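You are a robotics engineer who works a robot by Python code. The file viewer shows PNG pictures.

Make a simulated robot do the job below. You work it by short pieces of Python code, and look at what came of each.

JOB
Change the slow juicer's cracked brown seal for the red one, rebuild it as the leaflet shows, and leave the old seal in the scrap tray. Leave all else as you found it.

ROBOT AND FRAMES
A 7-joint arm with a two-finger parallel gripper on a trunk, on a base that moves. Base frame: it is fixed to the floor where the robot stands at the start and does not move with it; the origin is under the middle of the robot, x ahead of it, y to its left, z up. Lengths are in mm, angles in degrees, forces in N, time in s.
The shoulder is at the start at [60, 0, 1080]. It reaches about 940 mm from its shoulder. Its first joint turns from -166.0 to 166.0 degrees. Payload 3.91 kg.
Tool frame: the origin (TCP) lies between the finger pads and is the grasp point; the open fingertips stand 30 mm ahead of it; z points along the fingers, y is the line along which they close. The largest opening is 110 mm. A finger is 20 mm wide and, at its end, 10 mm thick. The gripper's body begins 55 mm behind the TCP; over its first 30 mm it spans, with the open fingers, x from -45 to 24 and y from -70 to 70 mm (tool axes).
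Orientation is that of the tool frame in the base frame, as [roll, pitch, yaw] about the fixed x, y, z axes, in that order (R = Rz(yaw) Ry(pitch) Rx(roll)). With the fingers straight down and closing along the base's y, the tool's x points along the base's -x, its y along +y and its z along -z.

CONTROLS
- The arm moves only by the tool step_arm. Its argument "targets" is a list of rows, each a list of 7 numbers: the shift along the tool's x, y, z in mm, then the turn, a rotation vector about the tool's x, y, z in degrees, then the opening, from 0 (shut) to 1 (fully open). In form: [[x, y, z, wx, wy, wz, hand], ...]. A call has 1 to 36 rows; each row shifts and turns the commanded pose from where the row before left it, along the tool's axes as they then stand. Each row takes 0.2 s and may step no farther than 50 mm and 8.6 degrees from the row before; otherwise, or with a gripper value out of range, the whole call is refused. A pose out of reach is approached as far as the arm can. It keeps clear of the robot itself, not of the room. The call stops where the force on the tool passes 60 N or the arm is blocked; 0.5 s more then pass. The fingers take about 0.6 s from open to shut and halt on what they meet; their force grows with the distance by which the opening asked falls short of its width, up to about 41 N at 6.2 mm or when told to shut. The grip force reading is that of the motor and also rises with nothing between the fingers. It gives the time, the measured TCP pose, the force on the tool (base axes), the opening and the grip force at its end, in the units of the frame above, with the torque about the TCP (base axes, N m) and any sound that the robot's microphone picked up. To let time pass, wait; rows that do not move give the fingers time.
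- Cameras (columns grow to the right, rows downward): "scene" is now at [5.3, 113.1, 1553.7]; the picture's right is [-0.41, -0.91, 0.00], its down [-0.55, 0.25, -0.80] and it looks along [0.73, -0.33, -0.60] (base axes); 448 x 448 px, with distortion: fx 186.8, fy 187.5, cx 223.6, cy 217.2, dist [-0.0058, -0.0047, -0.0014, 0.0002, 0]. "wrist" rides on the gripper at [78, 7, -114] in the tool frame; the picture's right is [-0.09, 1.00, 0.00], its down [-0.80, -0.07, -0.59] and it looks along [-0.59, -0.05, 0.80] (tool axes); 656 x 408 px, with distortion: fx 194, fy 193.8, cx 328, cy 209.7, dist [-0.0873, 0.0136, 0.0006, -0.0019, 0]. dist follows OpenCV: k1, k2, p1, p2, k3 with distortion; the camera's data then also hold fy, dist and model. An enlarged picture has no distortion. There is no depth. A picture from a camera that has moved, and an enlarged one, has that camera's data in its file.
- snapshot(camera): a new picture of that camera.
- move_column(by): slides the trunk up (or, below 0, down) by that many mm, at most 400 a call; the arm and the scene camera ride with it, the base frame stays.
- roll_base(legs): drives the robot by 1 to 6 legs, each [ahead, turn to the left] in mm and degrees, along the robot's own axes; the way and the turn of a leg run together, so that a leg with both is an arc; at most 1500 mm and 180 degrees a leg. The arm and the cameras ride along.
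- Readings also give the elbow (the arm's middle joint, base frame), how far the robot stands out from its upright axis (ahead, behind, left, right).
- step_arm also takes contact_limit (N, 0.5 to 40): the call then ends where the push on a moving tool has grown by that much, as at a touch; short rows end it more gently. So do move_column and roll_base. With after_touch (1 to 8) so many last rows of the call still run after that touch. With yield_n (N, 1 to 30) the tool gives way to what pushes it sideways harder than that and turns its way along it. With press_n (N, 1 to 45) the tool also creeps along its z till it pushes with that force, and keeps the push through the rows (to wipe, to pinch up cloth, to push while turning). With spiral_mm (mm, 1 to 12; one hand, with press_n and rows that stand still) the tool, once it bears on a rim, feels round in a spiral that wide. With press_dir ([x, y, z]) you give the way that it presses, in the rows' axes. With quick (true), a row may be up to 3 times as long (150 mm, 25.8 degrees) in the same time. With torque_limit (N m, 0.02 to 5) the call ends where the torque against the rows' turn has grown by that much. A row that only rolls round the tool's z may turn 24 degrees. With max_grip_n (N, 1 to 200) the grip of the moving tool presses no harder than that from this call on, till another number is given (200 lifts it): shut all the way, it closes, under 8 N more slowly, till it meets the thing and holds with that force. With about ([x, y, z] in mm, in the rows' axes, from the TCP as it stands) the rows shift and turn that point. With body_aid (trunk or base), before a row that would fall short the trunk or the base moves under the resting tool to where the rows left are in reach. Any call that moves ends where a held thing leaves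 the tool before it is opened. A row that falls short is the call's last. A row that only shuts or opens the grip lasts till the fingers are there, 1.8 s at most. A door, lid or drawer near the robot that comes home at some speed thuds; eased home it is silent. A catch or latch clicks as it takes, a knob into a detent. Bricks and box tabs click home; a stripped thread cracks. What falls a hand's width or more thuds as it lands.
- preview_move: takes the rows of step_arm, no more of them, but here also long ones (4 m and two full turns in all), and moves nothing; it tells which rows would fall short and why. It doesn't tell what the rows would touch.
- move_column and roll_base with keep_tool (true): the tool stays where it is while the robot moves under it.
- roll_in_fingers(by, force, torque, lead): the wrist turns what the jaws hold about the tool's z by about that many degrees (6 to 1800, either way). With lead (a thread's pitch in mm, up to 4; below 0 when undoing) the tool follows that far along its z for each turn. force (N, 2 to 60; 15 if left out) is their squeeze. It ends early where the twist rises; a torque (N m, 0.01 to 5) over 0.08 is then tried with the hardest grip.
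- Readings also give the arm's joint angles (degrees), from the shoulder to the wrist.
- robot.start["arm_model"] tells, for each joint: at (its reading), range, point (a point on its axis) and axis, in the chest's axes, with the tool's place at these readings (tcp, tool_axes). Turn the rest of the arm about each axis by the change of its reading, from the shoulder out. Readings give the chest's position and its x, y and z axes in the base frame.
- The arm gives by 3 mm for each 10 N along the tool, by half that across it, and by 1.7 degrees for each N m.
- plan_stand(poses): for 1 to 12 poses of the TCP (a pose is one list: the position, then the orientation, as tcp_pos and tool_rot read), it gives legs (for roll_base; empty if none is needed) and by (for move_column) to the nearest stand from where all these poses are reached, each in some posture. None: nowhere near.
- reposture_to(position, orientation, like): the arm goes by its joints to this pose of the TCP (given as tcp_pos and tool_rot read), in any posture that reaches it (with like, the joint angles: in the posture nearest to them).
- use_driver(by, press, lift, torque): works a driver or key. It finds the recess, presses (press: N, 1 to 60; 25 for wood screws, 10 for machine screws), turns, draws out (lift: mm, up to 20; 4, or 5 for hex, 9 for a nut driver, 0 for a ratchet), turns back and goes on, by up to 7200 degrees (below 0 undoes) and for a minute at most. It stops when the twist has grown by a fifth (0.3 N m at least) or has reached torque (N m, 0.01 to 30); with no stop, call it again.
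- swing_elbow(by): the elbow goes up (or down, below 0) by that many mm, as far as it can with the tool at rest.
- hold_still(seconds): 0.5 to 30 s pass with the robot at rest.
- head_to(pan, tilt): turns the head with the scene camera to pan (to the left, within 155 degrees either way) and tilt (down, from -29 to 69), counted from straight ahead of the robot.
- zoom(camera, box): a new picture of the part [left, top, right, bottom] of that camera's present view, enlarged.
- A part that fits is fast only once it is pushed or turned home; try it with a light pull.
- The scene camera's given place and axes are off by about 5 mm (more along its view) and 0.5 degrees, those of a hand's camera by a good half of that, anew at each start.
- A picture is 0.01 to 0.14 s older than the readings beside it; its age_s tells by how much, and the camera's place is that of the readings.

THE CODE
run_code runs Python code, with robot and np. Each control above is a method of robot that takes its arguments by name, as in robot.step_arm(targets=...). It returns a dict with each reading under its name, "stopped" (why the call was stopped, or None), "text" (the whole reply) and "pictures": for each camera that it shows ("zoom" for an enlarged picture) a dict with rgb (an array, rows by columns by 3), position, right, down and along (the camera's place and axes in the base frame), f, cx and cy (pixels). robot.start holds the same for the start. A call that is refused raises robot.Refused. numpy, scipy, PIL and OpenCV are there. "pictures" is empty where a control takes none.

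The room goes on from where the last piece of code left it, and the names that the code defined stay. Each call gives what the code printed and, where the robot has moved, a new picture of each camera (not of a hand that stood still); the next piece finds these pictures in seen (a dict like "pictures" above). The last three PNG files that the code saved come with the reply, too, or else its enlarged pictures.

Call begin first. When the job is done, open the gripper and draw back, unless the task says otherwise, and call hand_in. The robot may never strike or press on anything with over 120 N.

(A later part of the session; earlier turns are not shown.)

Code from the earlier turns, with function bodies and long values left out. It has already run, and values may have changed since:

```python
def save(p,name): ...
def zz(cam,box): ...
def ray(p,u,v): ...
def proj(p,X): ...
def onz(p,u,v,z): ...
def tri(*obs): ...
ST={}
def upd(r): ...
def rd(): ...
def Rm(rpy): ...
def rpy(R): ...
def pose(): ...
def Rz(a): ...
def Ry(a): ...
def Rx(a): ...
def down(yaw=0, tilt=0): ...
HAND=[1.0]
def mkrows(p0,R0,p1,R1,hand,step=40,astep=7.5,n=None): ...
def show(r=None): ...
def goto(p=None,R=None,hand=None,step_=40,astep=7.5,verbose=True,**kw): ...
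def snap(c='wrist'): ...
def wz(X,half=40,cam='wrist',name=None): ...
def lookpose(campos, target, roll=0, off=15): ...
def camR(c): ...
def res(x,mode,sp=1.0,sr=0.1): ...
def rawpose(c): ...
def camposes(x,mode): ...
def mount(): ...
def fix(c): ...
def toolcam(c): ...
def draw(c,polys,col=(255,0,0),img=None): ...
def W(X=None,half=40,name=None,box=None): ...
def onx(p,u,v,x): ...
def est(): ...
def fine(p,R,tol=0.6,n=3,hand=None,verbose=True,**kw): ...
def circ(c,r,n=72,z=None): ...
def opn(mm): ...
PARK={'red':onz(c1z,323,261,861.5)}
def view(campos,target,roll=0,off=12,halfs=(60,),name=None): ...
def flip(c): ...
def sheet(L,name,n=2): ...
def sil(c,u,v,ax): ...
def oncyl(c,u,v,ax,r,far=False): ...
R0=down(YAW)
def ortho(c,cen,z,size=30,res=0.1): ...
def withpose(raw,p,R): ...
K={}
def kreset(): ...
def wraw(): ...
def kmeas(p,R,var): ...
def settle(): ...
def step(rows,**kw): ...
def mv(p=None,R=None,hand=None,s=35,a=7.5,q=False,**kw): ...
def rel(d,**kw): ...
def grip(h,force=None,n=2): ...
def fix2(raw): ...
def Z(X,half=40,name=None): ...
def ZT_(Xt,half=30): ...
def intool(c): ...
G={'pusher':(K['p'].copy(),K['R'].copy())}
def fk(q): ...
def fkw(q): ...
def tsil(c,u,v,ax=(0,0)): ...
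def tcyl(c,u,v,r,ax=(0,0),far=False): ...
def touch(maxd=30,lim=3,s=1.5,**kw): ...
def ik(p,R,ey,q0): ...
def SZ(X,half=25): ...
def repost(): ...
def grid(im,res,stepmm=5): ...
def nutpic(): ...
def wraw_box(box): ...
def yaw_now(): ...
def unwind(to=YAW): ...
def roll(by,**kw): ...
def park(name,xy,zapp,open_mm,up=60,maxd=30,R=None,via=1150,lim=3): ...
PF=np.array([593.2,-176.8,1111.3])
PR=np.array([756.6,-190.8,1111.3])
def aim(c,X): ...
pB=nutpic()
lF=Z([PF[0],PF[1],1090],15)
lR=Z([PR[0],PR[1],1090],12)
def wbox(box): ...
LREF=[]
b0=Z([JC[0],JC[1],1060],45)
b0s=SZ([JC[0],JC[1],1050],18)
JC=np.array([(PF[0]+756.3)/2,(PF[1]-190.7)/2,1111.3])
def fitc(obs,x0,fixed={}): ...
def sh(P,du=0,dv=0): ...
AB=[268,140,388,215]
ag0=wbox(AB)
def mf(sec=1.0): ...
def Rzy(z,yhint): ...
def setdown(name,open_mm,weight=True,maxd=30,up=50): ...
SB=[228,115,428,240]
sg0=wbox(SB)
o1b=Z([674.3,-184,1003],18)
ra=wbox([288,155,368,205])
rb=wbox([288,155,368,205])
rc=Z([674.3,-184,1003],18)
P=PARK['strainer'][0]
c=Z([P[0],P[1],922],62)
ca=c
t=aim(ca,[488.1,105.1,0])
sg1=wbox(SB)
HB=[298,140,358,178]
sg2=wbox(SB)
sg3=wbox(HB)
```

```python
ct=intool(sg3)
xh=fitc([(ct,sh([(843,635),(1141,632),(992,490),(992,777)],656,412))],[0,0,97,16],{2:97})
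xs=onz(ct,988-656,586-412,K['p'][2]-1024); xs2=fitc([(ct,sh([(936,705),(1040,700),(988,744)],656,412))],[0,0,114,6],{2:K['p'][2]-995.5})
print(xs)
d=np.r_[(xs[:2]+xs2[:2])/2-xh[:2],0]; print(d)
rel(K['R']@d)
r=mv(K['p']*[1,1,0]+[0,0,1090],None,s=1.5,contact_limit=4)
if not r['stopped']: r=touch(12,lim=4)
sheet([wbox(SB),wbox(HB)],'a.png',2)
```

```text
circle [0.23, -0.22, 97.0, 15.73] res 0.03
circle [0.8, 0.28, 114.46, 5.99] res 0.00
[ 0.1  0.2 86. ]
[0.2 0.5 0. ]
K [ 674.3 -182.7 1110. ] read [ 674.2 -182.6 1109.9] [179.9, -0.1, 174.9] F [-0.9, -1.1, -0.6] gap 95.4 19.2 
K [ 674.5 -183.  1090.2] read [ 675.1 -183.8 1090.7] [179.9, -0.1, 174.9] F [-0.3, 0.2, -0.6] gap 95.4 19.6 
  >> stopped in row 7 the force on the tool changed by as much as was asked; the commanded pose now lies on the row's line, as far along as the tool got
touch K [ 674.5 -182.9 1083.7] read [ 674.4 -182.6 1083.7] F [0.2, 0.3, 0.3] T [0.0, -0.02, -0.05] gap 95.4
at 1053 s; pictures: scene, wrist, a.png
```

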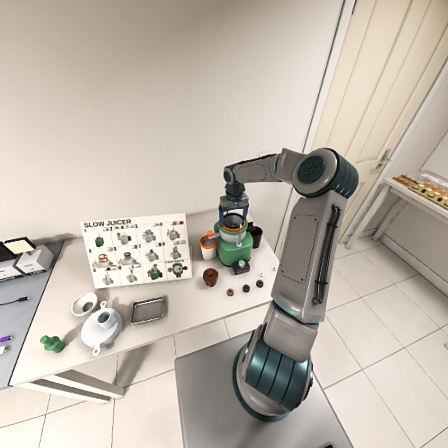

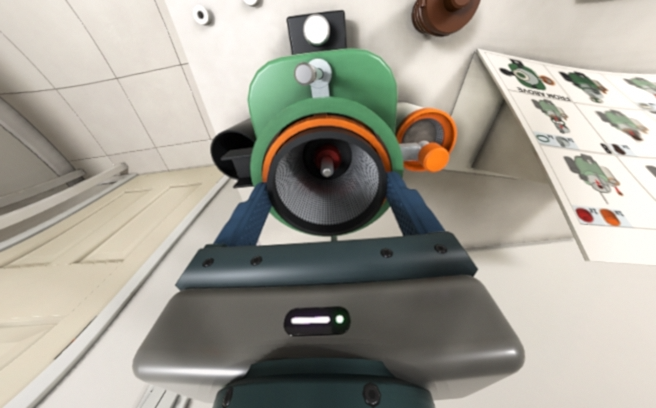

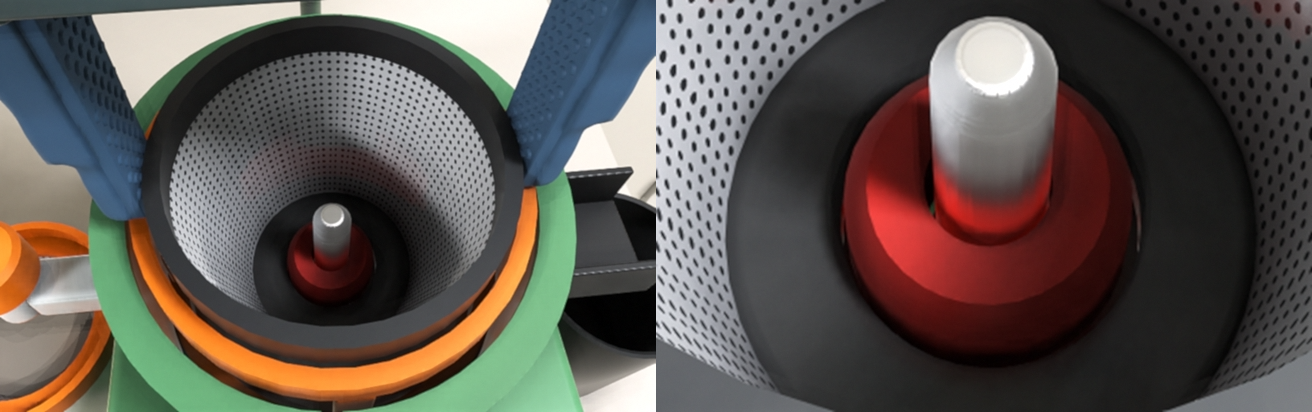

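```python
def press(N,maxn=8,back=True):
    z0=K['p'][2]
    for i in range(maxn):
        r=step([[0,0,0.5,0,0,0,HAND[0]]]); f=mf(0.5)
        if f[2]>N: break
    print('pressed',f,'cmd z',K['p'][2].round(1),ST['tcp_pos'])
    if back: rel([0,0,max(0,f[2])*0.28],q=True)
press(5); grip(opn(101)); grip(1)
mv(K['p']*[1,1,0]+[0,0,1115],R0,s=8,q=True); stc=Z([JC[0],JC[1],1055],62)
mv(K['p']*[1,1,0]+[0,0,1200],R0,s=30,q=True); P=PARK['auger'][0]
mv([P[0],P[1],1200],R0,s=40,q=True,hand=opn(42)); mv([P[0],P[1],1030],R0,s=40,q=True); mv([P[0],P[1],978],R0)
c=Z([P[0],P[1],930.5],25); ca=c; print(ST['joint angles'],P)
sheet([grid(ortho(stc,JC,1062,60,0.3),.1),grid(ortho(c,P,930.5,20,0.1),.1)],'a.png')
```

```text
pressed [ 0.1 -0.4  5.2] cmd z 1081.7 [674.8, -183.5, 1083.9]
gap 101.4 gf 0.2 F [0.3, 0.4, 0.5] T [-0.04, -0.01, 0.0] 
gap 110.0 gf 0.1 F [1.0, 0.0, 0.0] T [0.01, -0.01, 0.01] 
K [545.3 -20.3 978.6] read [545.2 -20.  979.9] [-180.0, -0.1, 174.8] F [1.3, 0.4, 0.4] gap 41.9 0.2 
[29.2, 34.2, 43.1, 128.4, -44.1, 33.5, 48.1] [545.4 -20.5 945.8]
at 1070 s; pictures: scene, wrist, a.png
```

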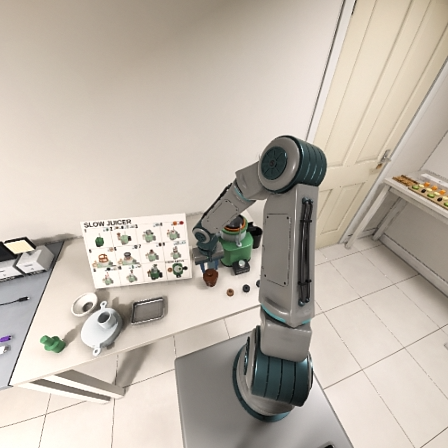

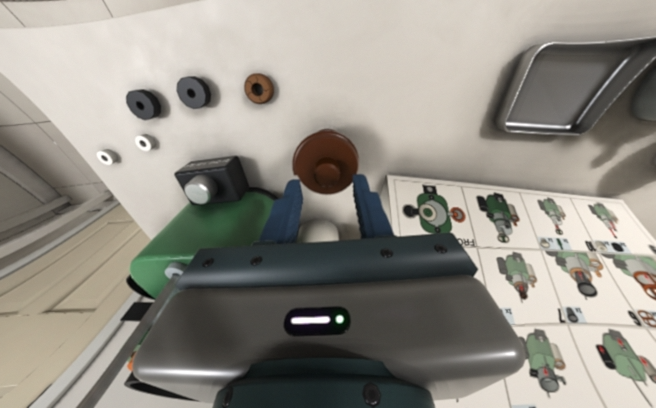

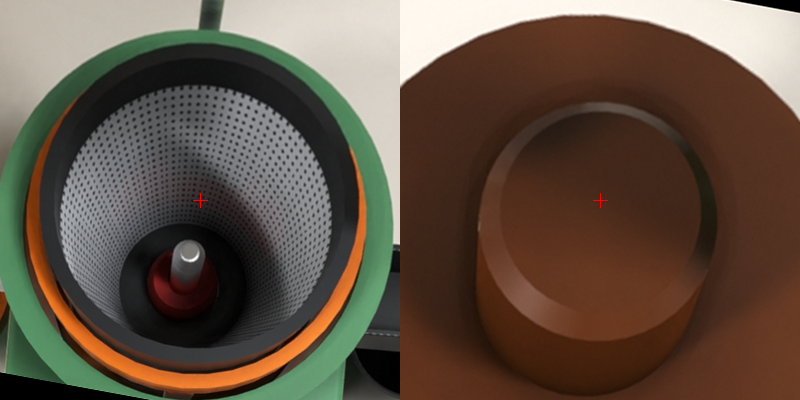

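```python
t=aim(ca,[544.3,-20.5,0])
mv([t[0],t[1],947.2],R0,s=8,contact_limit=4)
grip(0,35); za=K['p'][2]
rel([0,0,50],s=10,q=True); ag1=wbox(AB)
mv([545,-20,1150],R0,s=35,q=True); mv([600,-60,1245],R0,s=35,q=True); mv([674.5,-183.4,1245],R0,s=35,q=True); mv([674.5,-183.4,1180],R0,s=25,q=True); r=mv([674.5,-183.4,1130],R0,s=6,contact_limit=4)
ag2=wbox(AB)
if not r['stopped']: r=mv([674.5,-183.4,1100],R0,s=1.5,contact_limit=4); print(mf())
sheet([ag0,ag1,ag2,wbox(AB)],'a.png',2)
```

```text
K [544.1 -20.6 947.4] read [543.5 -20.4 947.8] [180.0, -0.2, 174.8] F [-0.4, 0.0, 0.4] gap 41.9 0.0 
gap 23.1 gf 31.6 F [0.5, -1.2, 0.3] T [0.01, 0.02, 0.0] 
K [ 674.5 -183.7 1130. ] read [ 674.3 -184.5 1130. ] [179.9, -0.1, 175.1] F [-0.1, 0.2, -1.8] gap 23.1 32.4 
K [ 674.5 -183.2 1100. ] read [ 674.5 -182.7 1100. ] [179.9, -0.1, 175.1] F [-0.5, 0.1, -1.7] gap 23.1 32.0 
[ 0.1  0.1 -1.7]
at 1093 s; pictures: scene, wrist, a.png
```

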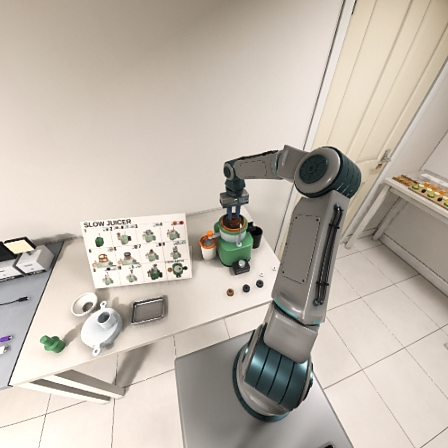

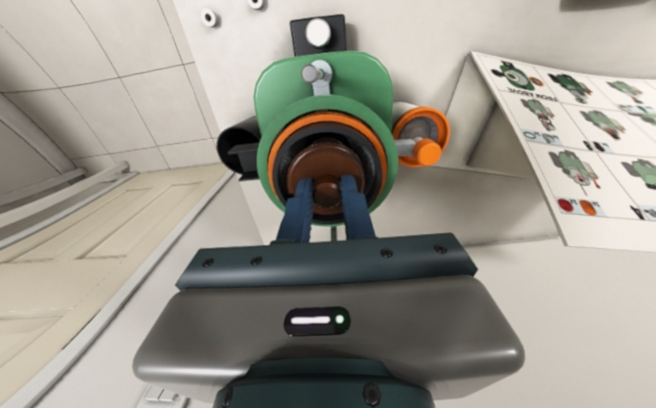

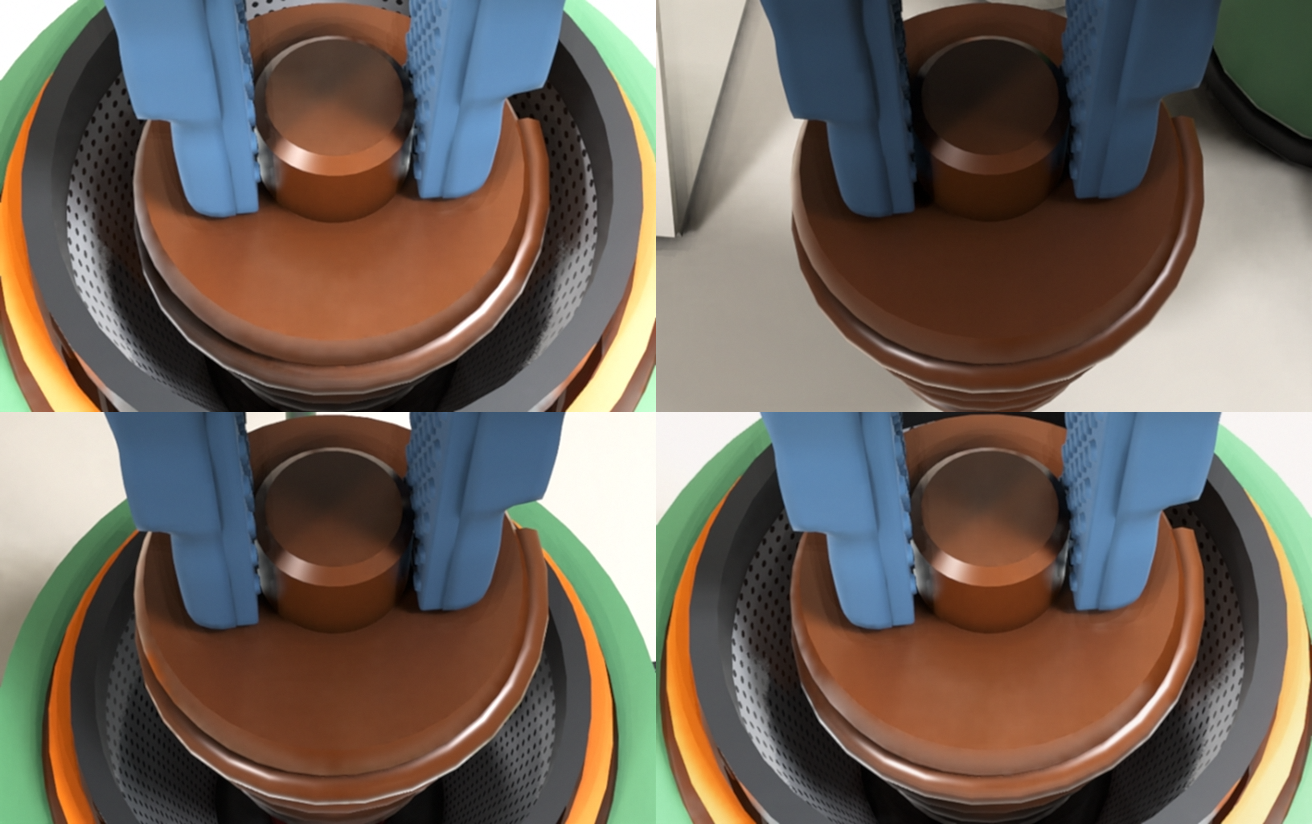

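```python
r=touch(14,lim=4); press(5); print(G['auger'][0])
a_=wbox(AB)
grip(opn(29)); grip(opn(42))
mv(K['p']*[1,1,0]+[0,0,1130],R0,s=8,q=True); mv([JC[0],JC[1],1170],R0,hand=1,q=True)
b2=Z([JC[0],JC[1],1060],45); sheet([ag0,a_,b0,b2,b0s,SZ([JC[0],JC[1],1050],18)],'a.png',2)
```

```text
>> stopped in row 8 the force on the tool changed by as much as was asked; the commanded pose now lies on the row's line, as far along as the tool got
touch K [ 674.4 -183.1 1093.2] read [ 673.9 -182.5 1093.2] F [0.6, -0.4, -2.5] T [-0.02, -0.01, 0.01] gap 23.1
pressed [-0.3 -0.5  6.9] cmd z 1089.7 [674.3, -181.6, 1093.0]
[ 674.6 -184.2 1092.6]
gap 29.4 gf 0.1 F [1.2, 0.2, -0.8] T [-0.02, -0.01, 0.01] 
gap 42.4 gf 0.1 F [-0.4, 0.5, 0.7] T [0.0, 0.0, -0.01]
at 1109 s; pictures: scene, wrist, a.png
```

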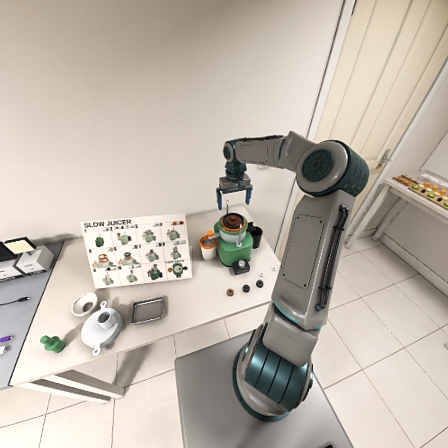

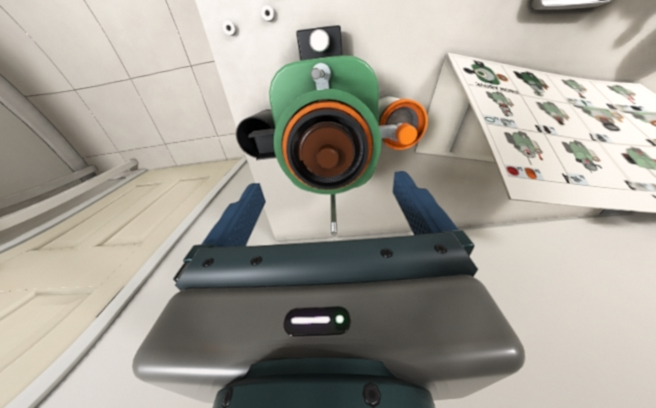

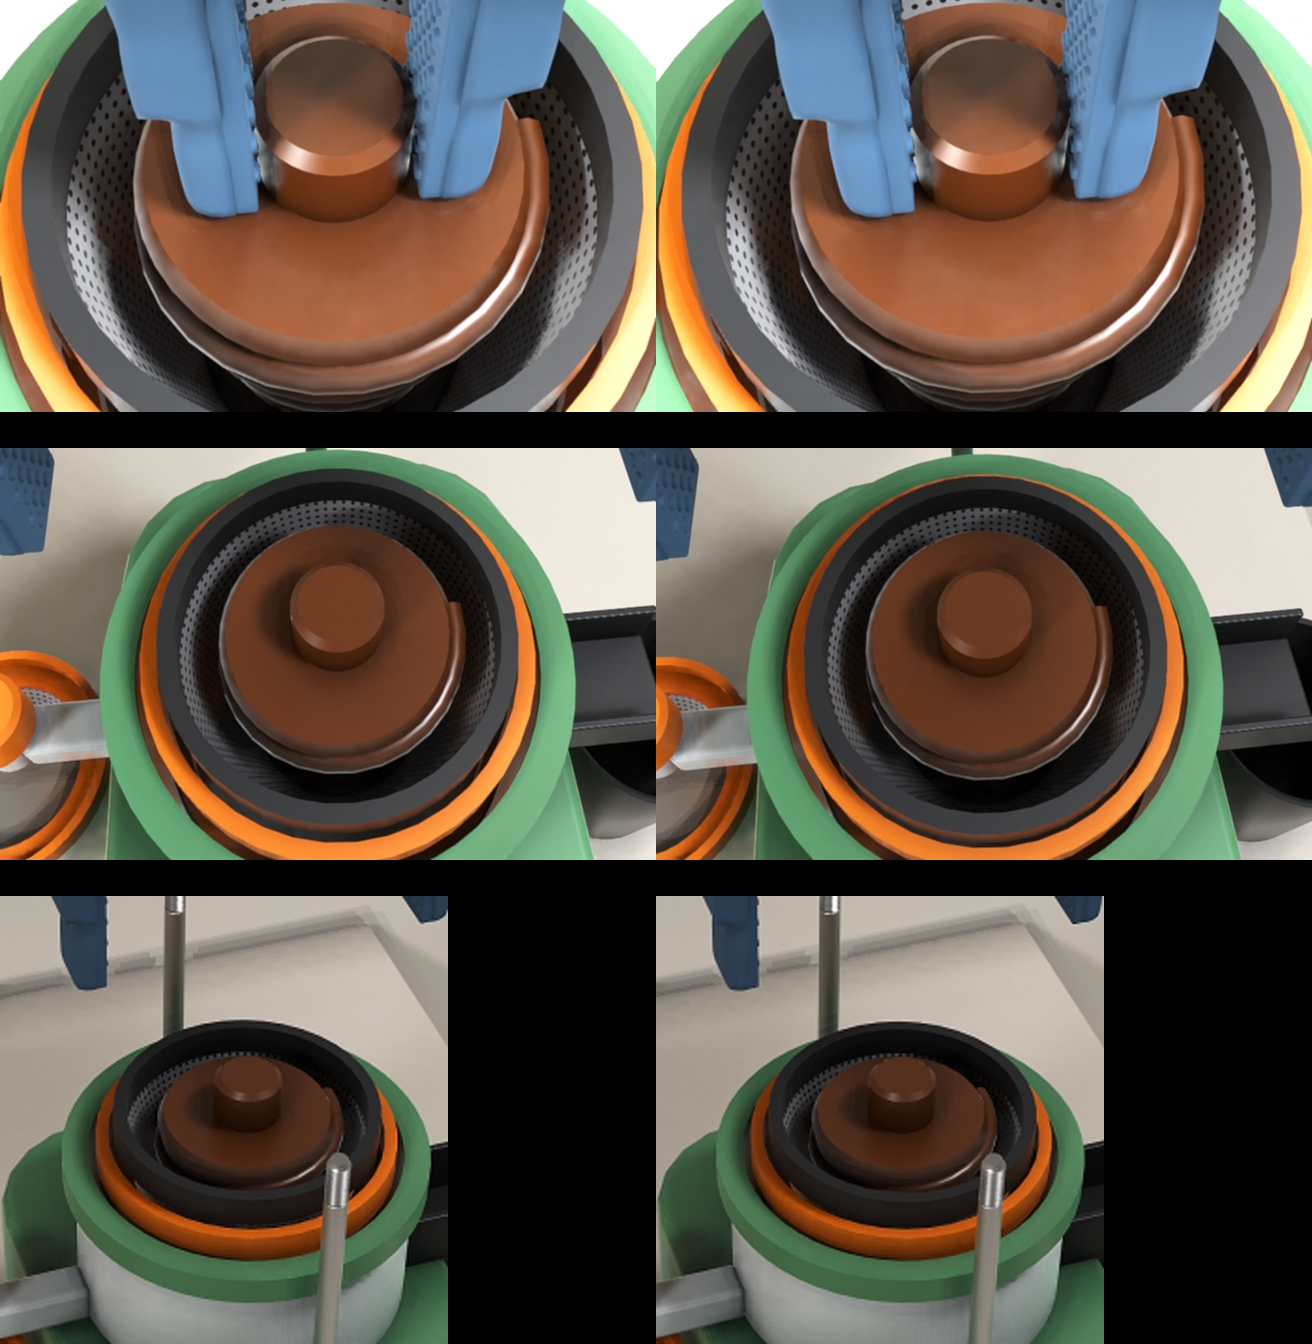

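```python
P=PARK['lid'][0]; print(P,rpy(PARK['lid'][1]))
mv([JC[0],JC[1],1240],R0,q=True,hand=opn(64)); mv([610,100,1250],R0,s=45,q=True); mv([530,360,1150],R0,s=45,q=True); mv([P[0],P[1],1030],R0,s=35,q=True); mv([P[0],P[1],985],R0)
c=Z([P[0],P[1],940],30); ca=c; ce=Z([P[0]-79,P[1]+39,891],15); print(ST['joint angles'])
sheet([grid(ortho(c,P,940.3,30,0.15),.1),grid(ortho(ce,[P[0]-79,P[1]+39],891,20,0.1),.1)],'a.png')
```

```text
[510.1 380.4 928. ] [-180.    0.  175.]
K [510.1 380.5 985.1] read [510.  380.7 985.3] [180.0, -0.2, 175.1] F [0.4, 0.0, 0.4] gap 64.5 0.0 
[-24.7, 50.7, 44.5, 95.8, -43.2, 52.2, 86.7]
at 1118 s; pictures: scene, wrist, a.png
```

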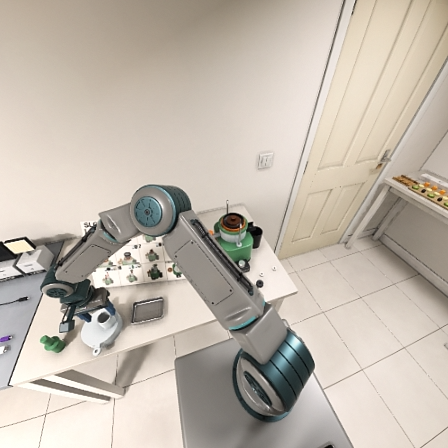

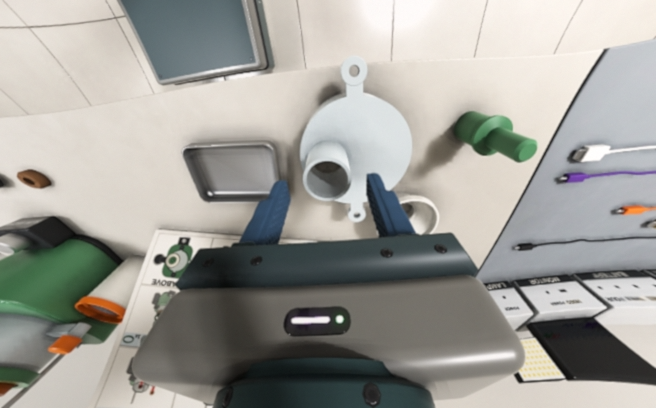

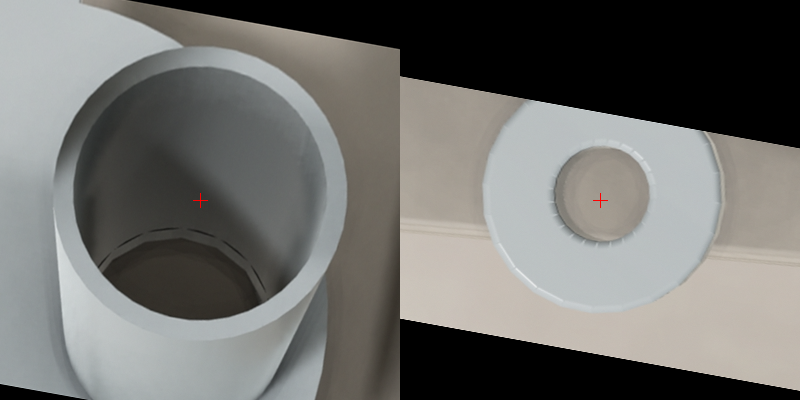

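```python
t=aim(ca,[510.7,380.4,0])
mv([t[0],t[1],928.4],R0,s=10,contact_limit=4)
grip(0,40)
rel([0,0,30],s=6,q=True,contact_limit=10); EB=[320,45,400,95]; lg2=wbox(EB)
mv([520,370,1150],R0,s=35,q=True); mv([610,100,1255],R0,s=35,q=True); g=G['lid'][0]
mv([g[0],g[1],1255],R0,s=35,q=True); mv([g[0],g[1],1210],R0,s=20,q=True); r=mv([g[0],g[1],1163],R0,s=5,contact_limit=4)
print(ST['joint angles'],ST['tool_rot'])
lg3=wbox(EB); sr=SZ(PR,8); sf=SZ(PF,8)
sheet([LREF[1][1],LREF[1][2],LREF[1][3],lg3,sr,sf],'a.png',3)
```

```text
K [511.  380.4 928.5] read [511.6 380.6 928.7] [180.0, -0.2, 175.1] F [-0.5, 0.5, 0.1] gap 64.5 0.1 
gap 43.8 gf 41.0 F [0.4, 1.0, -0.1] T [0.07, 0.07, -0.02] 
K [ 672.5 -215.9 1162.9] read [ 673.2 -216.3 1162.8] [180.0, -0.2, 175.1] F [-0.5, 0.1, -1.1] gap 43.8 41.1 
[49.7, 37.9, 54.4, 87.3, -31.8, 71.4, 9.5] [180.0, -0.2, 175.1]
at 1139 s; pictures: scene, wrist, a.png
```

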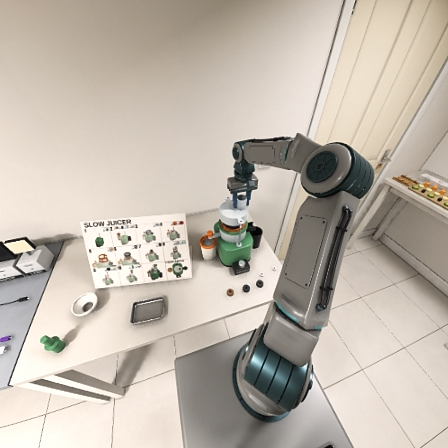

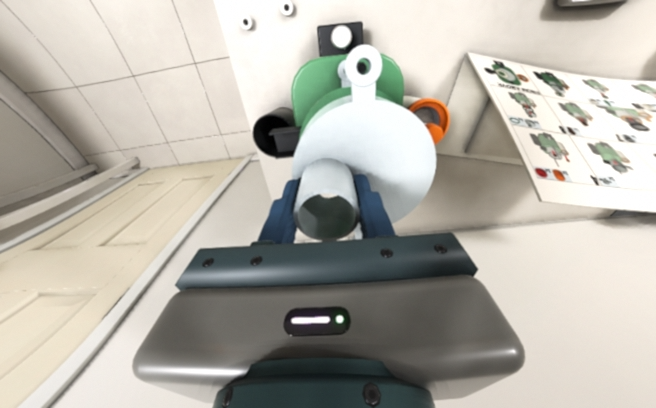

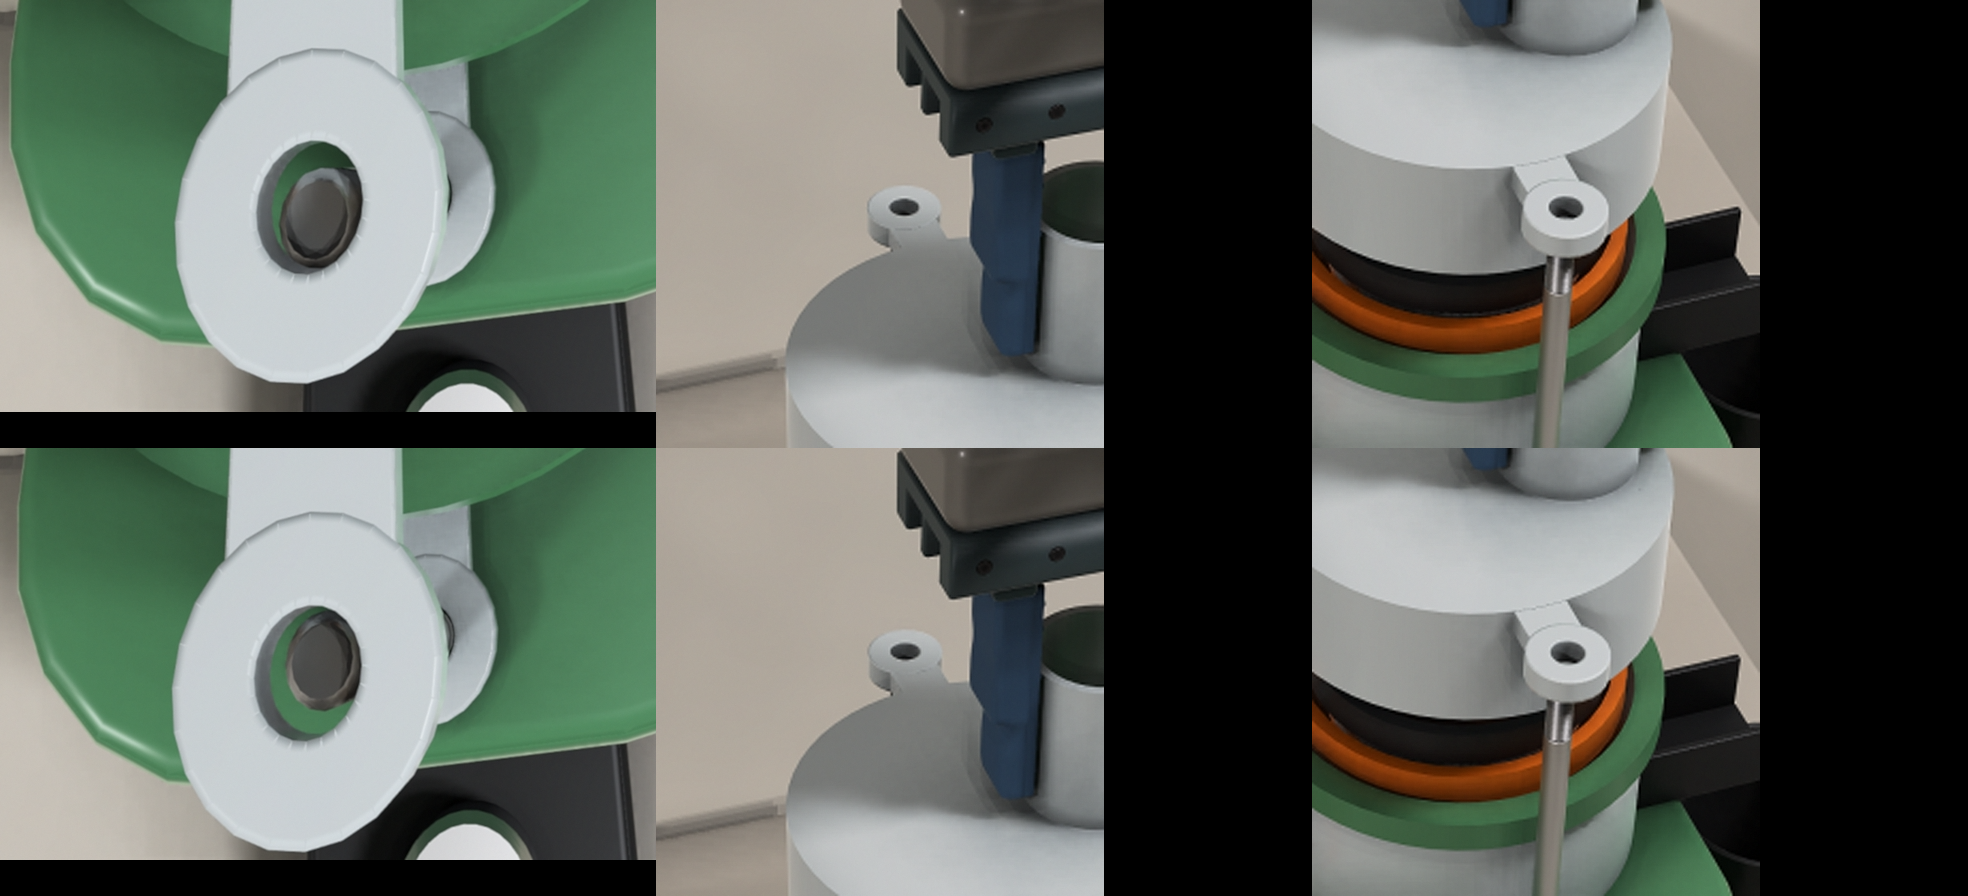

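```python
rel([1.1,0,0],q=True); w0=wbox(EB)
r=mv(K['p']*[1,1,0]+[0,0,1146],None,s=1.0,contact_limit=3); print(mf(),ST['wrist_torque'])
sheet([w0,wbox(EB),SZ(PR,8),SZ(PF,8)],'a.png',2)
```

```text
K [ 673.7 -216.  1145.8] read [ 674.1 -215.8 1145. ] [180.0, -0.2, 175.1] F [1.1, 0.0, -1.9] gap 43.8 40.9 
[ 0.   0.2 -1.3] [-0.06, -0.03, 0.03]
at 1145 s; pictures: scene, wrist, a.png
```

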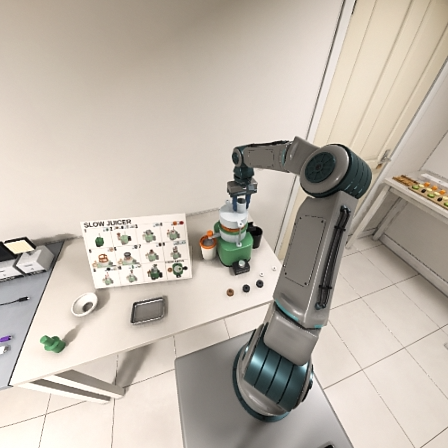

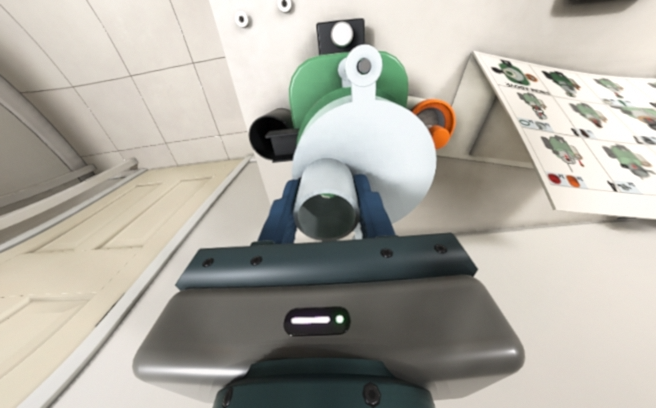

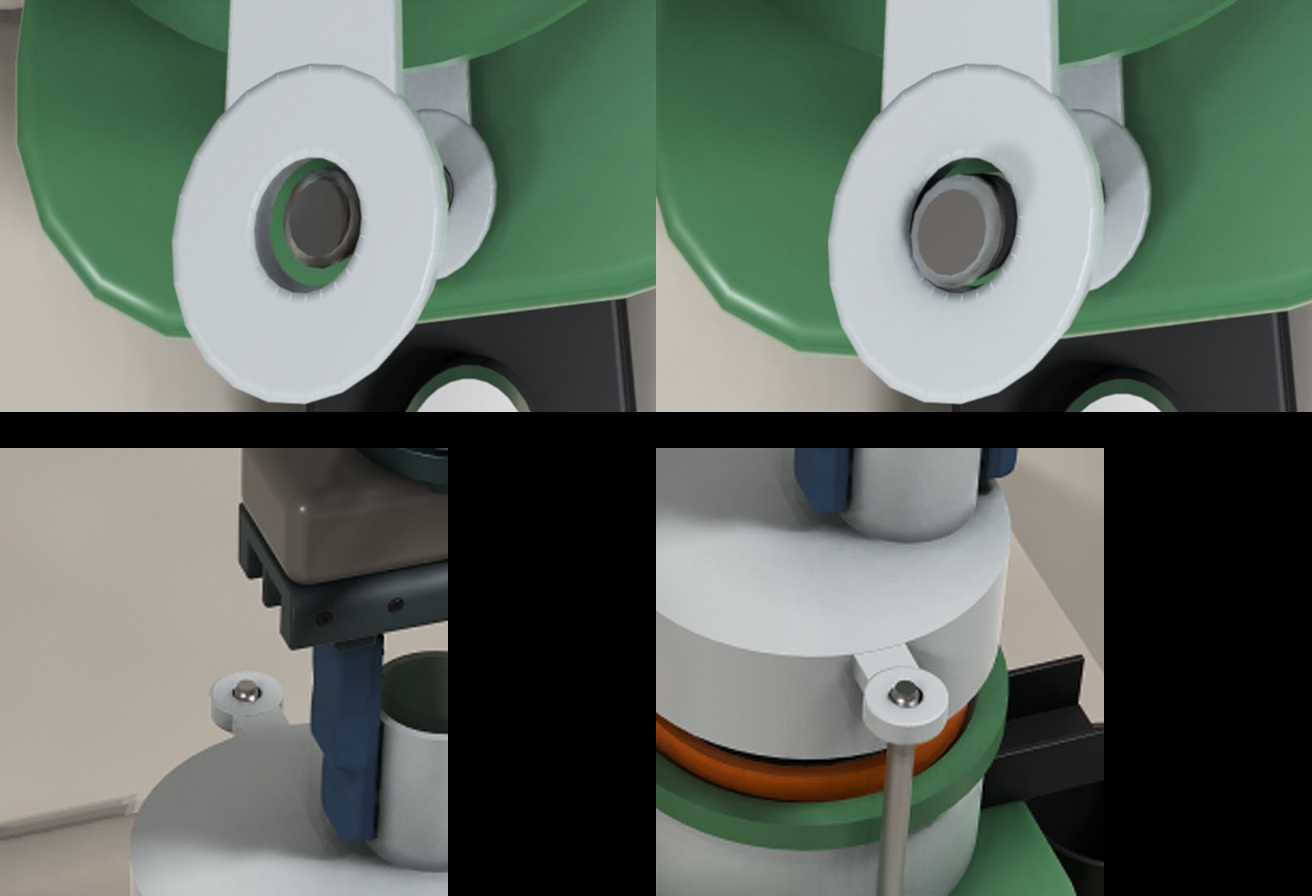

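```python
rel([-0.3,0,0],q=True)
r=touch(30,lim=4); print(G['lid'][0]); 
if K['p'][2]<1125:
    press(6); w1=wbox(EB); grip(opn(50)); grip(opn(62))
    mv(K['p']*[1,1,0]+[0,0,1180],R0,s=10,q=True)
    l1=Z([672,-215.6,1135],30); lF1=Z([PF[0],PF[1],1090],15); lR1=Z([PR[0],PR[1],1090],12)
    sheet([lF,lR,lF1,lR1],'a.png',2)
save(SZ([675,-184,1060],25),'b.png')
```

```text
>> stopped in row 18 the force on the tool changed by as much as was asked; the commanded pose now lies on the row's line, as far along as the tool got
touch K [ 673.3 -216.  1123.2] read [ 673.1 -216.  1123.2] F [0.9, 0.6, -1.8] T [-0.06, 0.01, 0.04] gap 43.8
[ 672.1 -215.7 1123.3]
pressed [ 0.1 -0.6  7.2] cmd z 1119.7 [673.7, -216.3, 1122.9]
gap 49.8 gf 0.0 F [0.1, 0.1, 0.8] T [0.02, -0.01, 0.0] 
gap 61.6 gf 0.1 F [-1.0, 0.4, -0.3] T [-0.02, 0.0, -0.02]
at 1162 s; pictures: scene, wrist, a.png, b.png
```

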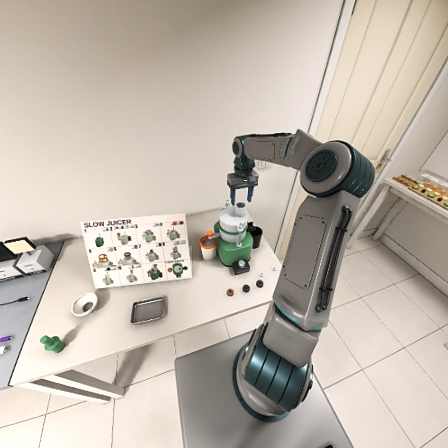

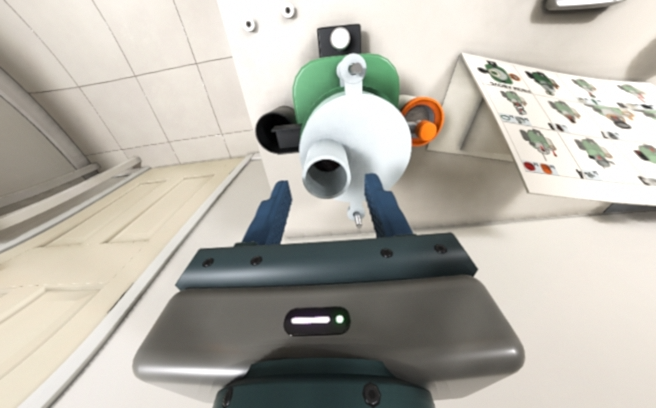

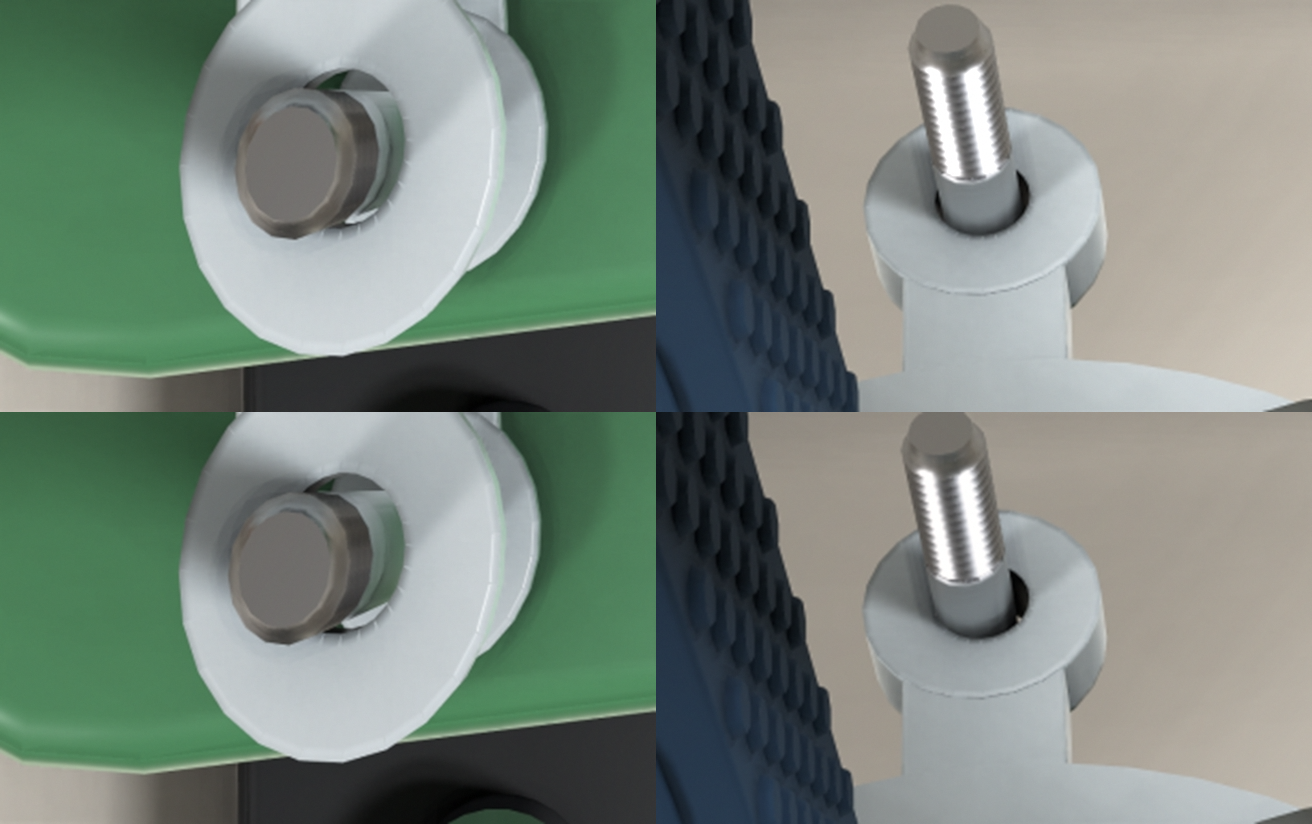

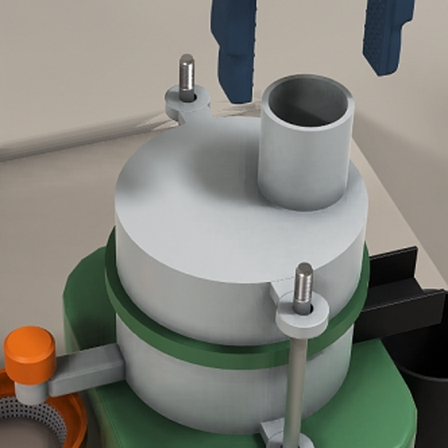

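```python
def over(name,zt,open_mm,half=18,size=15):
    P=PARK[name][0]
    mv(K['p']*[1,1,0]+[0,0,max(K['p'][2],1200)],R0,s=35,q=True)
    mv([P[0],P[1],1200],R0,s=45,q=True,hand=opn(open_mm)); mv([P[0],P[1],960],R0,s=45,q=True); mv([P[0],P[1],906],R0,s=20,contact_limit=5)
    c=Z([P[0],P[1],zt],half); print(P,ST['joint angles'])
    return c,P,grid(ortho(c,P,zt,size,size/200),.1)
ca,P,im=over('spR',859.5,34); save(im,'a.png')
```

```text
K [ 490.8 -320.3  905.9] read [ 491.1 -320.   905.9] [180.0, -0.1, 175.0] F [0.7, 0.8, -0.3] gap 33.2 0.0 
[ 490.6 -320.4  881.4] [63.3, 46.9, 33.8, 118.4, -52.4, 30.9, 9.6]
at 1170 s; pictures: scene, wrist, a.png
```

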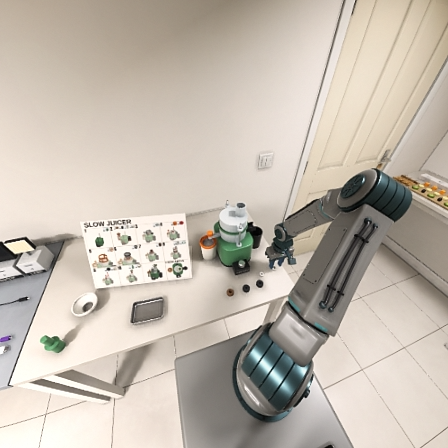

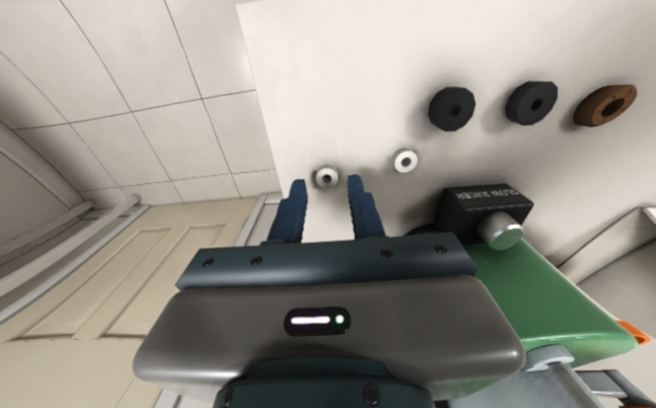

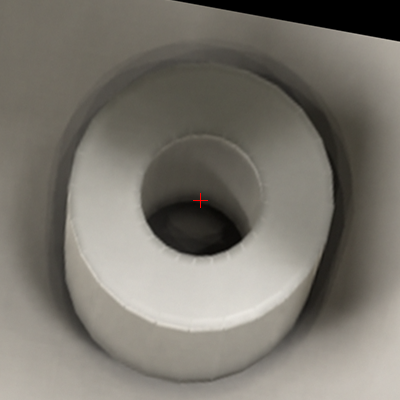

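```python
t=aim(ca,[490.9,-320.5,0]); mv([t[0],t[1],881.2],R0,s=8,contact_limit=4); grip(0,15)
rel([0,0,50],s=15,q=True); sp0=nutpic()
mv([495,-310,1210],R0,s=45,q=True); mv([PR[0],PR[1],1225],R0,s=45,q=True); mv([PR[0]-0.5,PR[1],1195],R0,q=True); mv([PR[0]-0.5,PR[1],1178],R0)
RB=[298,152,358,190]
sp1=wbox(RB); sheet([pB,sp0,sp1],'a.png',3); print(ST['joint angles'])
```

```text
K [ 490.9 -320.6  881.3] read [ 491.2 -320.6  881.6] [180.0, -0.1, 175.0] F [0.2, 0.6, -0.3] gap 33.2 0.1 
gap 19.1 gf 12.5 F [-0.4, 0.5, 0.0] T [0.0, 0.0, 0.04] 
K [ 756.2 -190.7 1178. ] read [ 756.4 -190.5 1177.9] [-179.9, 0.1, 175.0] F [0.7, -0.1, -0.1] gap 19.1 12.4 
[35.3, 47.4, 51.4, 65.8, -35.7, 81.8, 11.0]
at 1183 s; pictures: scene, wrist, a.png
```

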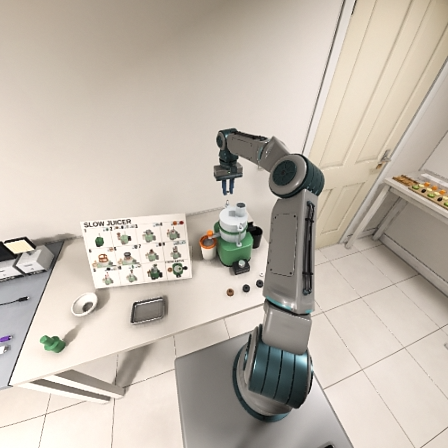

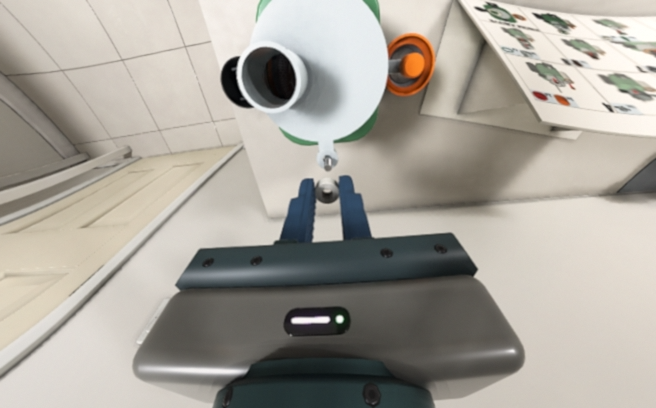

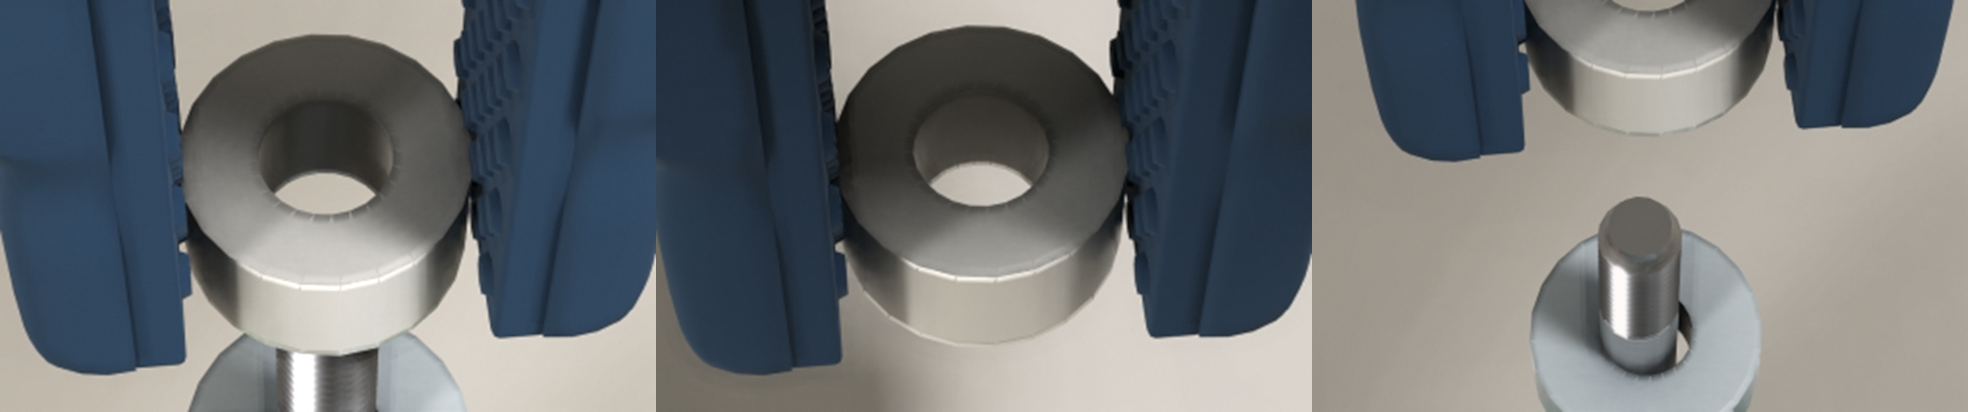

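```python
ZROD=1111.6
hole=onz(sp0,981-656,149,21.5); rod=onz(intool(sp1),1639-1312,226,K['p'][2]-ZROD); print(hole,rod)
d=np.r_[rod[:2]-hole[:2],0]
tgt=K['p']+K['R']@d; print(tgt)
mv([tgt[0],tgt[1],1150],R0,s=10,contact_limit=3)
r=mv([tgt[0],tgt[1],1132],R0,s=1.0,contact_limit=2.5); print(mf())
sheet([nutpic(),SZ(PR,8)],'a.png',2)
```

```text
[-0.6 -0.  21.5] [ 0.5  0.7 66.4]
[ 755.1 -189.8 1178. ]
K [ 755.2 -189.8 1150.1] read [ 755.3 -189.6 1150.3] [-179.9, 0.1, 175.0] F [0.2, -0.1, -0.5] gap 19.1 12.6 
K [ 755.4 -189.8 1132.1] read [ 756.3 -189.8 1132.5] [-179.9, 0.1, 175.0] F [-0.2, 0.9, 0.1] gap 19.1 12.5 
[ 0.1  0.  -0.3]
at 1191 s; pictures: scene, wrist, a.png
```

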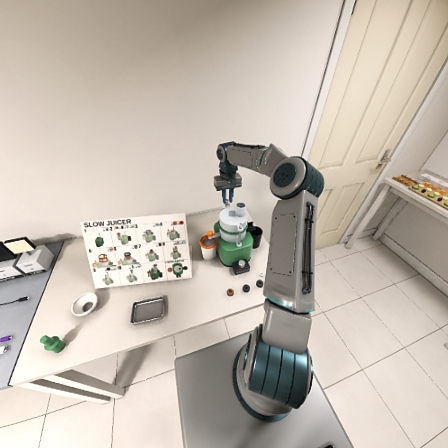

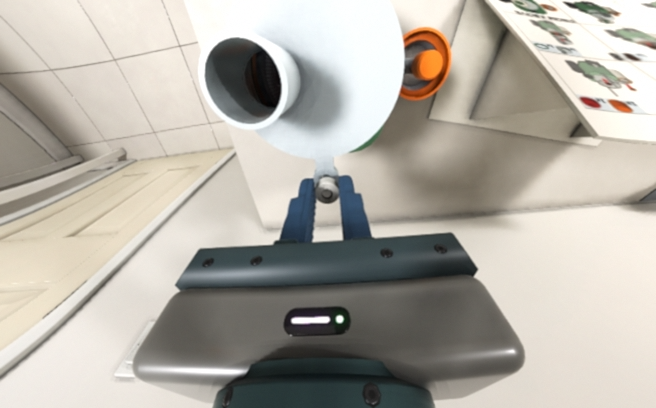

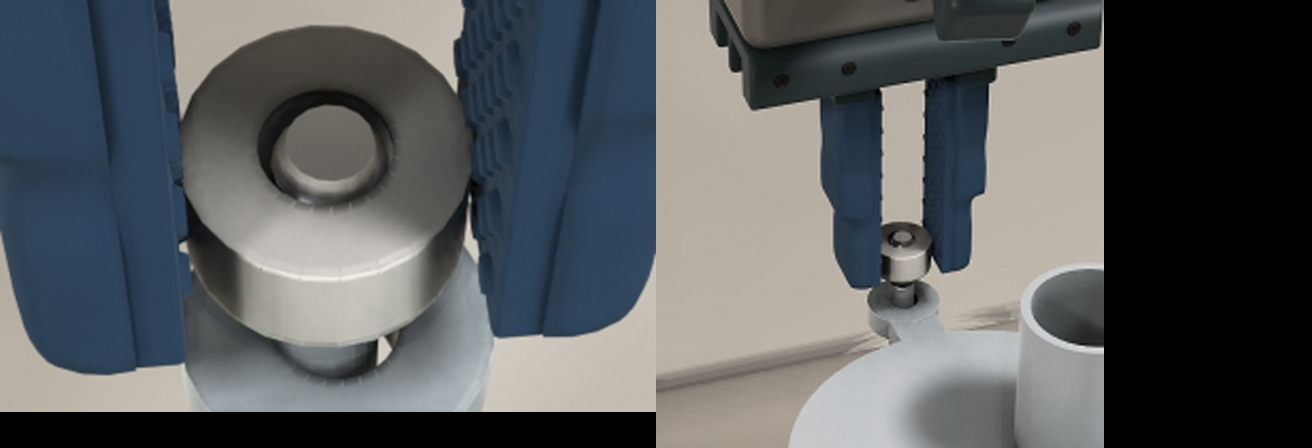

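```python
rel([0,-0.3,0],q=True); r=touch(20,lim=3.5); RODR=K['p'].copy()
grip(opn(34)); rel([0,0,35],s=8,q=True); chk=Z(PR-[0,0,12],20)
ca,P,im=over('spF',859.5,34); sheet([chk,im],'a.png')
```

```text
>> stopped in row 6 the force on the tool changed by as much as was asked; the commanded pose now lies on the row's line, as far along as the tool got
touch K [ 755.4 -190.1 1125.3] read [ 755.6 -190.1 1125.3] F [-0.3, -0.6, -0.3] T [0.01, 0.01, -0.04] gap 19.1
gap 34.3 gf 0.0 F [0.2, 0.0, -0.1] T [-0.01, -0.01, 0.03] 
K [ 487.2 -249.5  906.1] read [ 487.3 -249.5  906.2] [-180.0, 0.0, 174.8] F [-1.1, -0.1, -0.2] gap 34.3 0.1 
[ 487.2 -249.5  879.9] [53.8, 42.3, 29.8, 127.0, -54.5, 24.3, 21.4]
at 1206 s; pictures: scene, wrist, a.png
```

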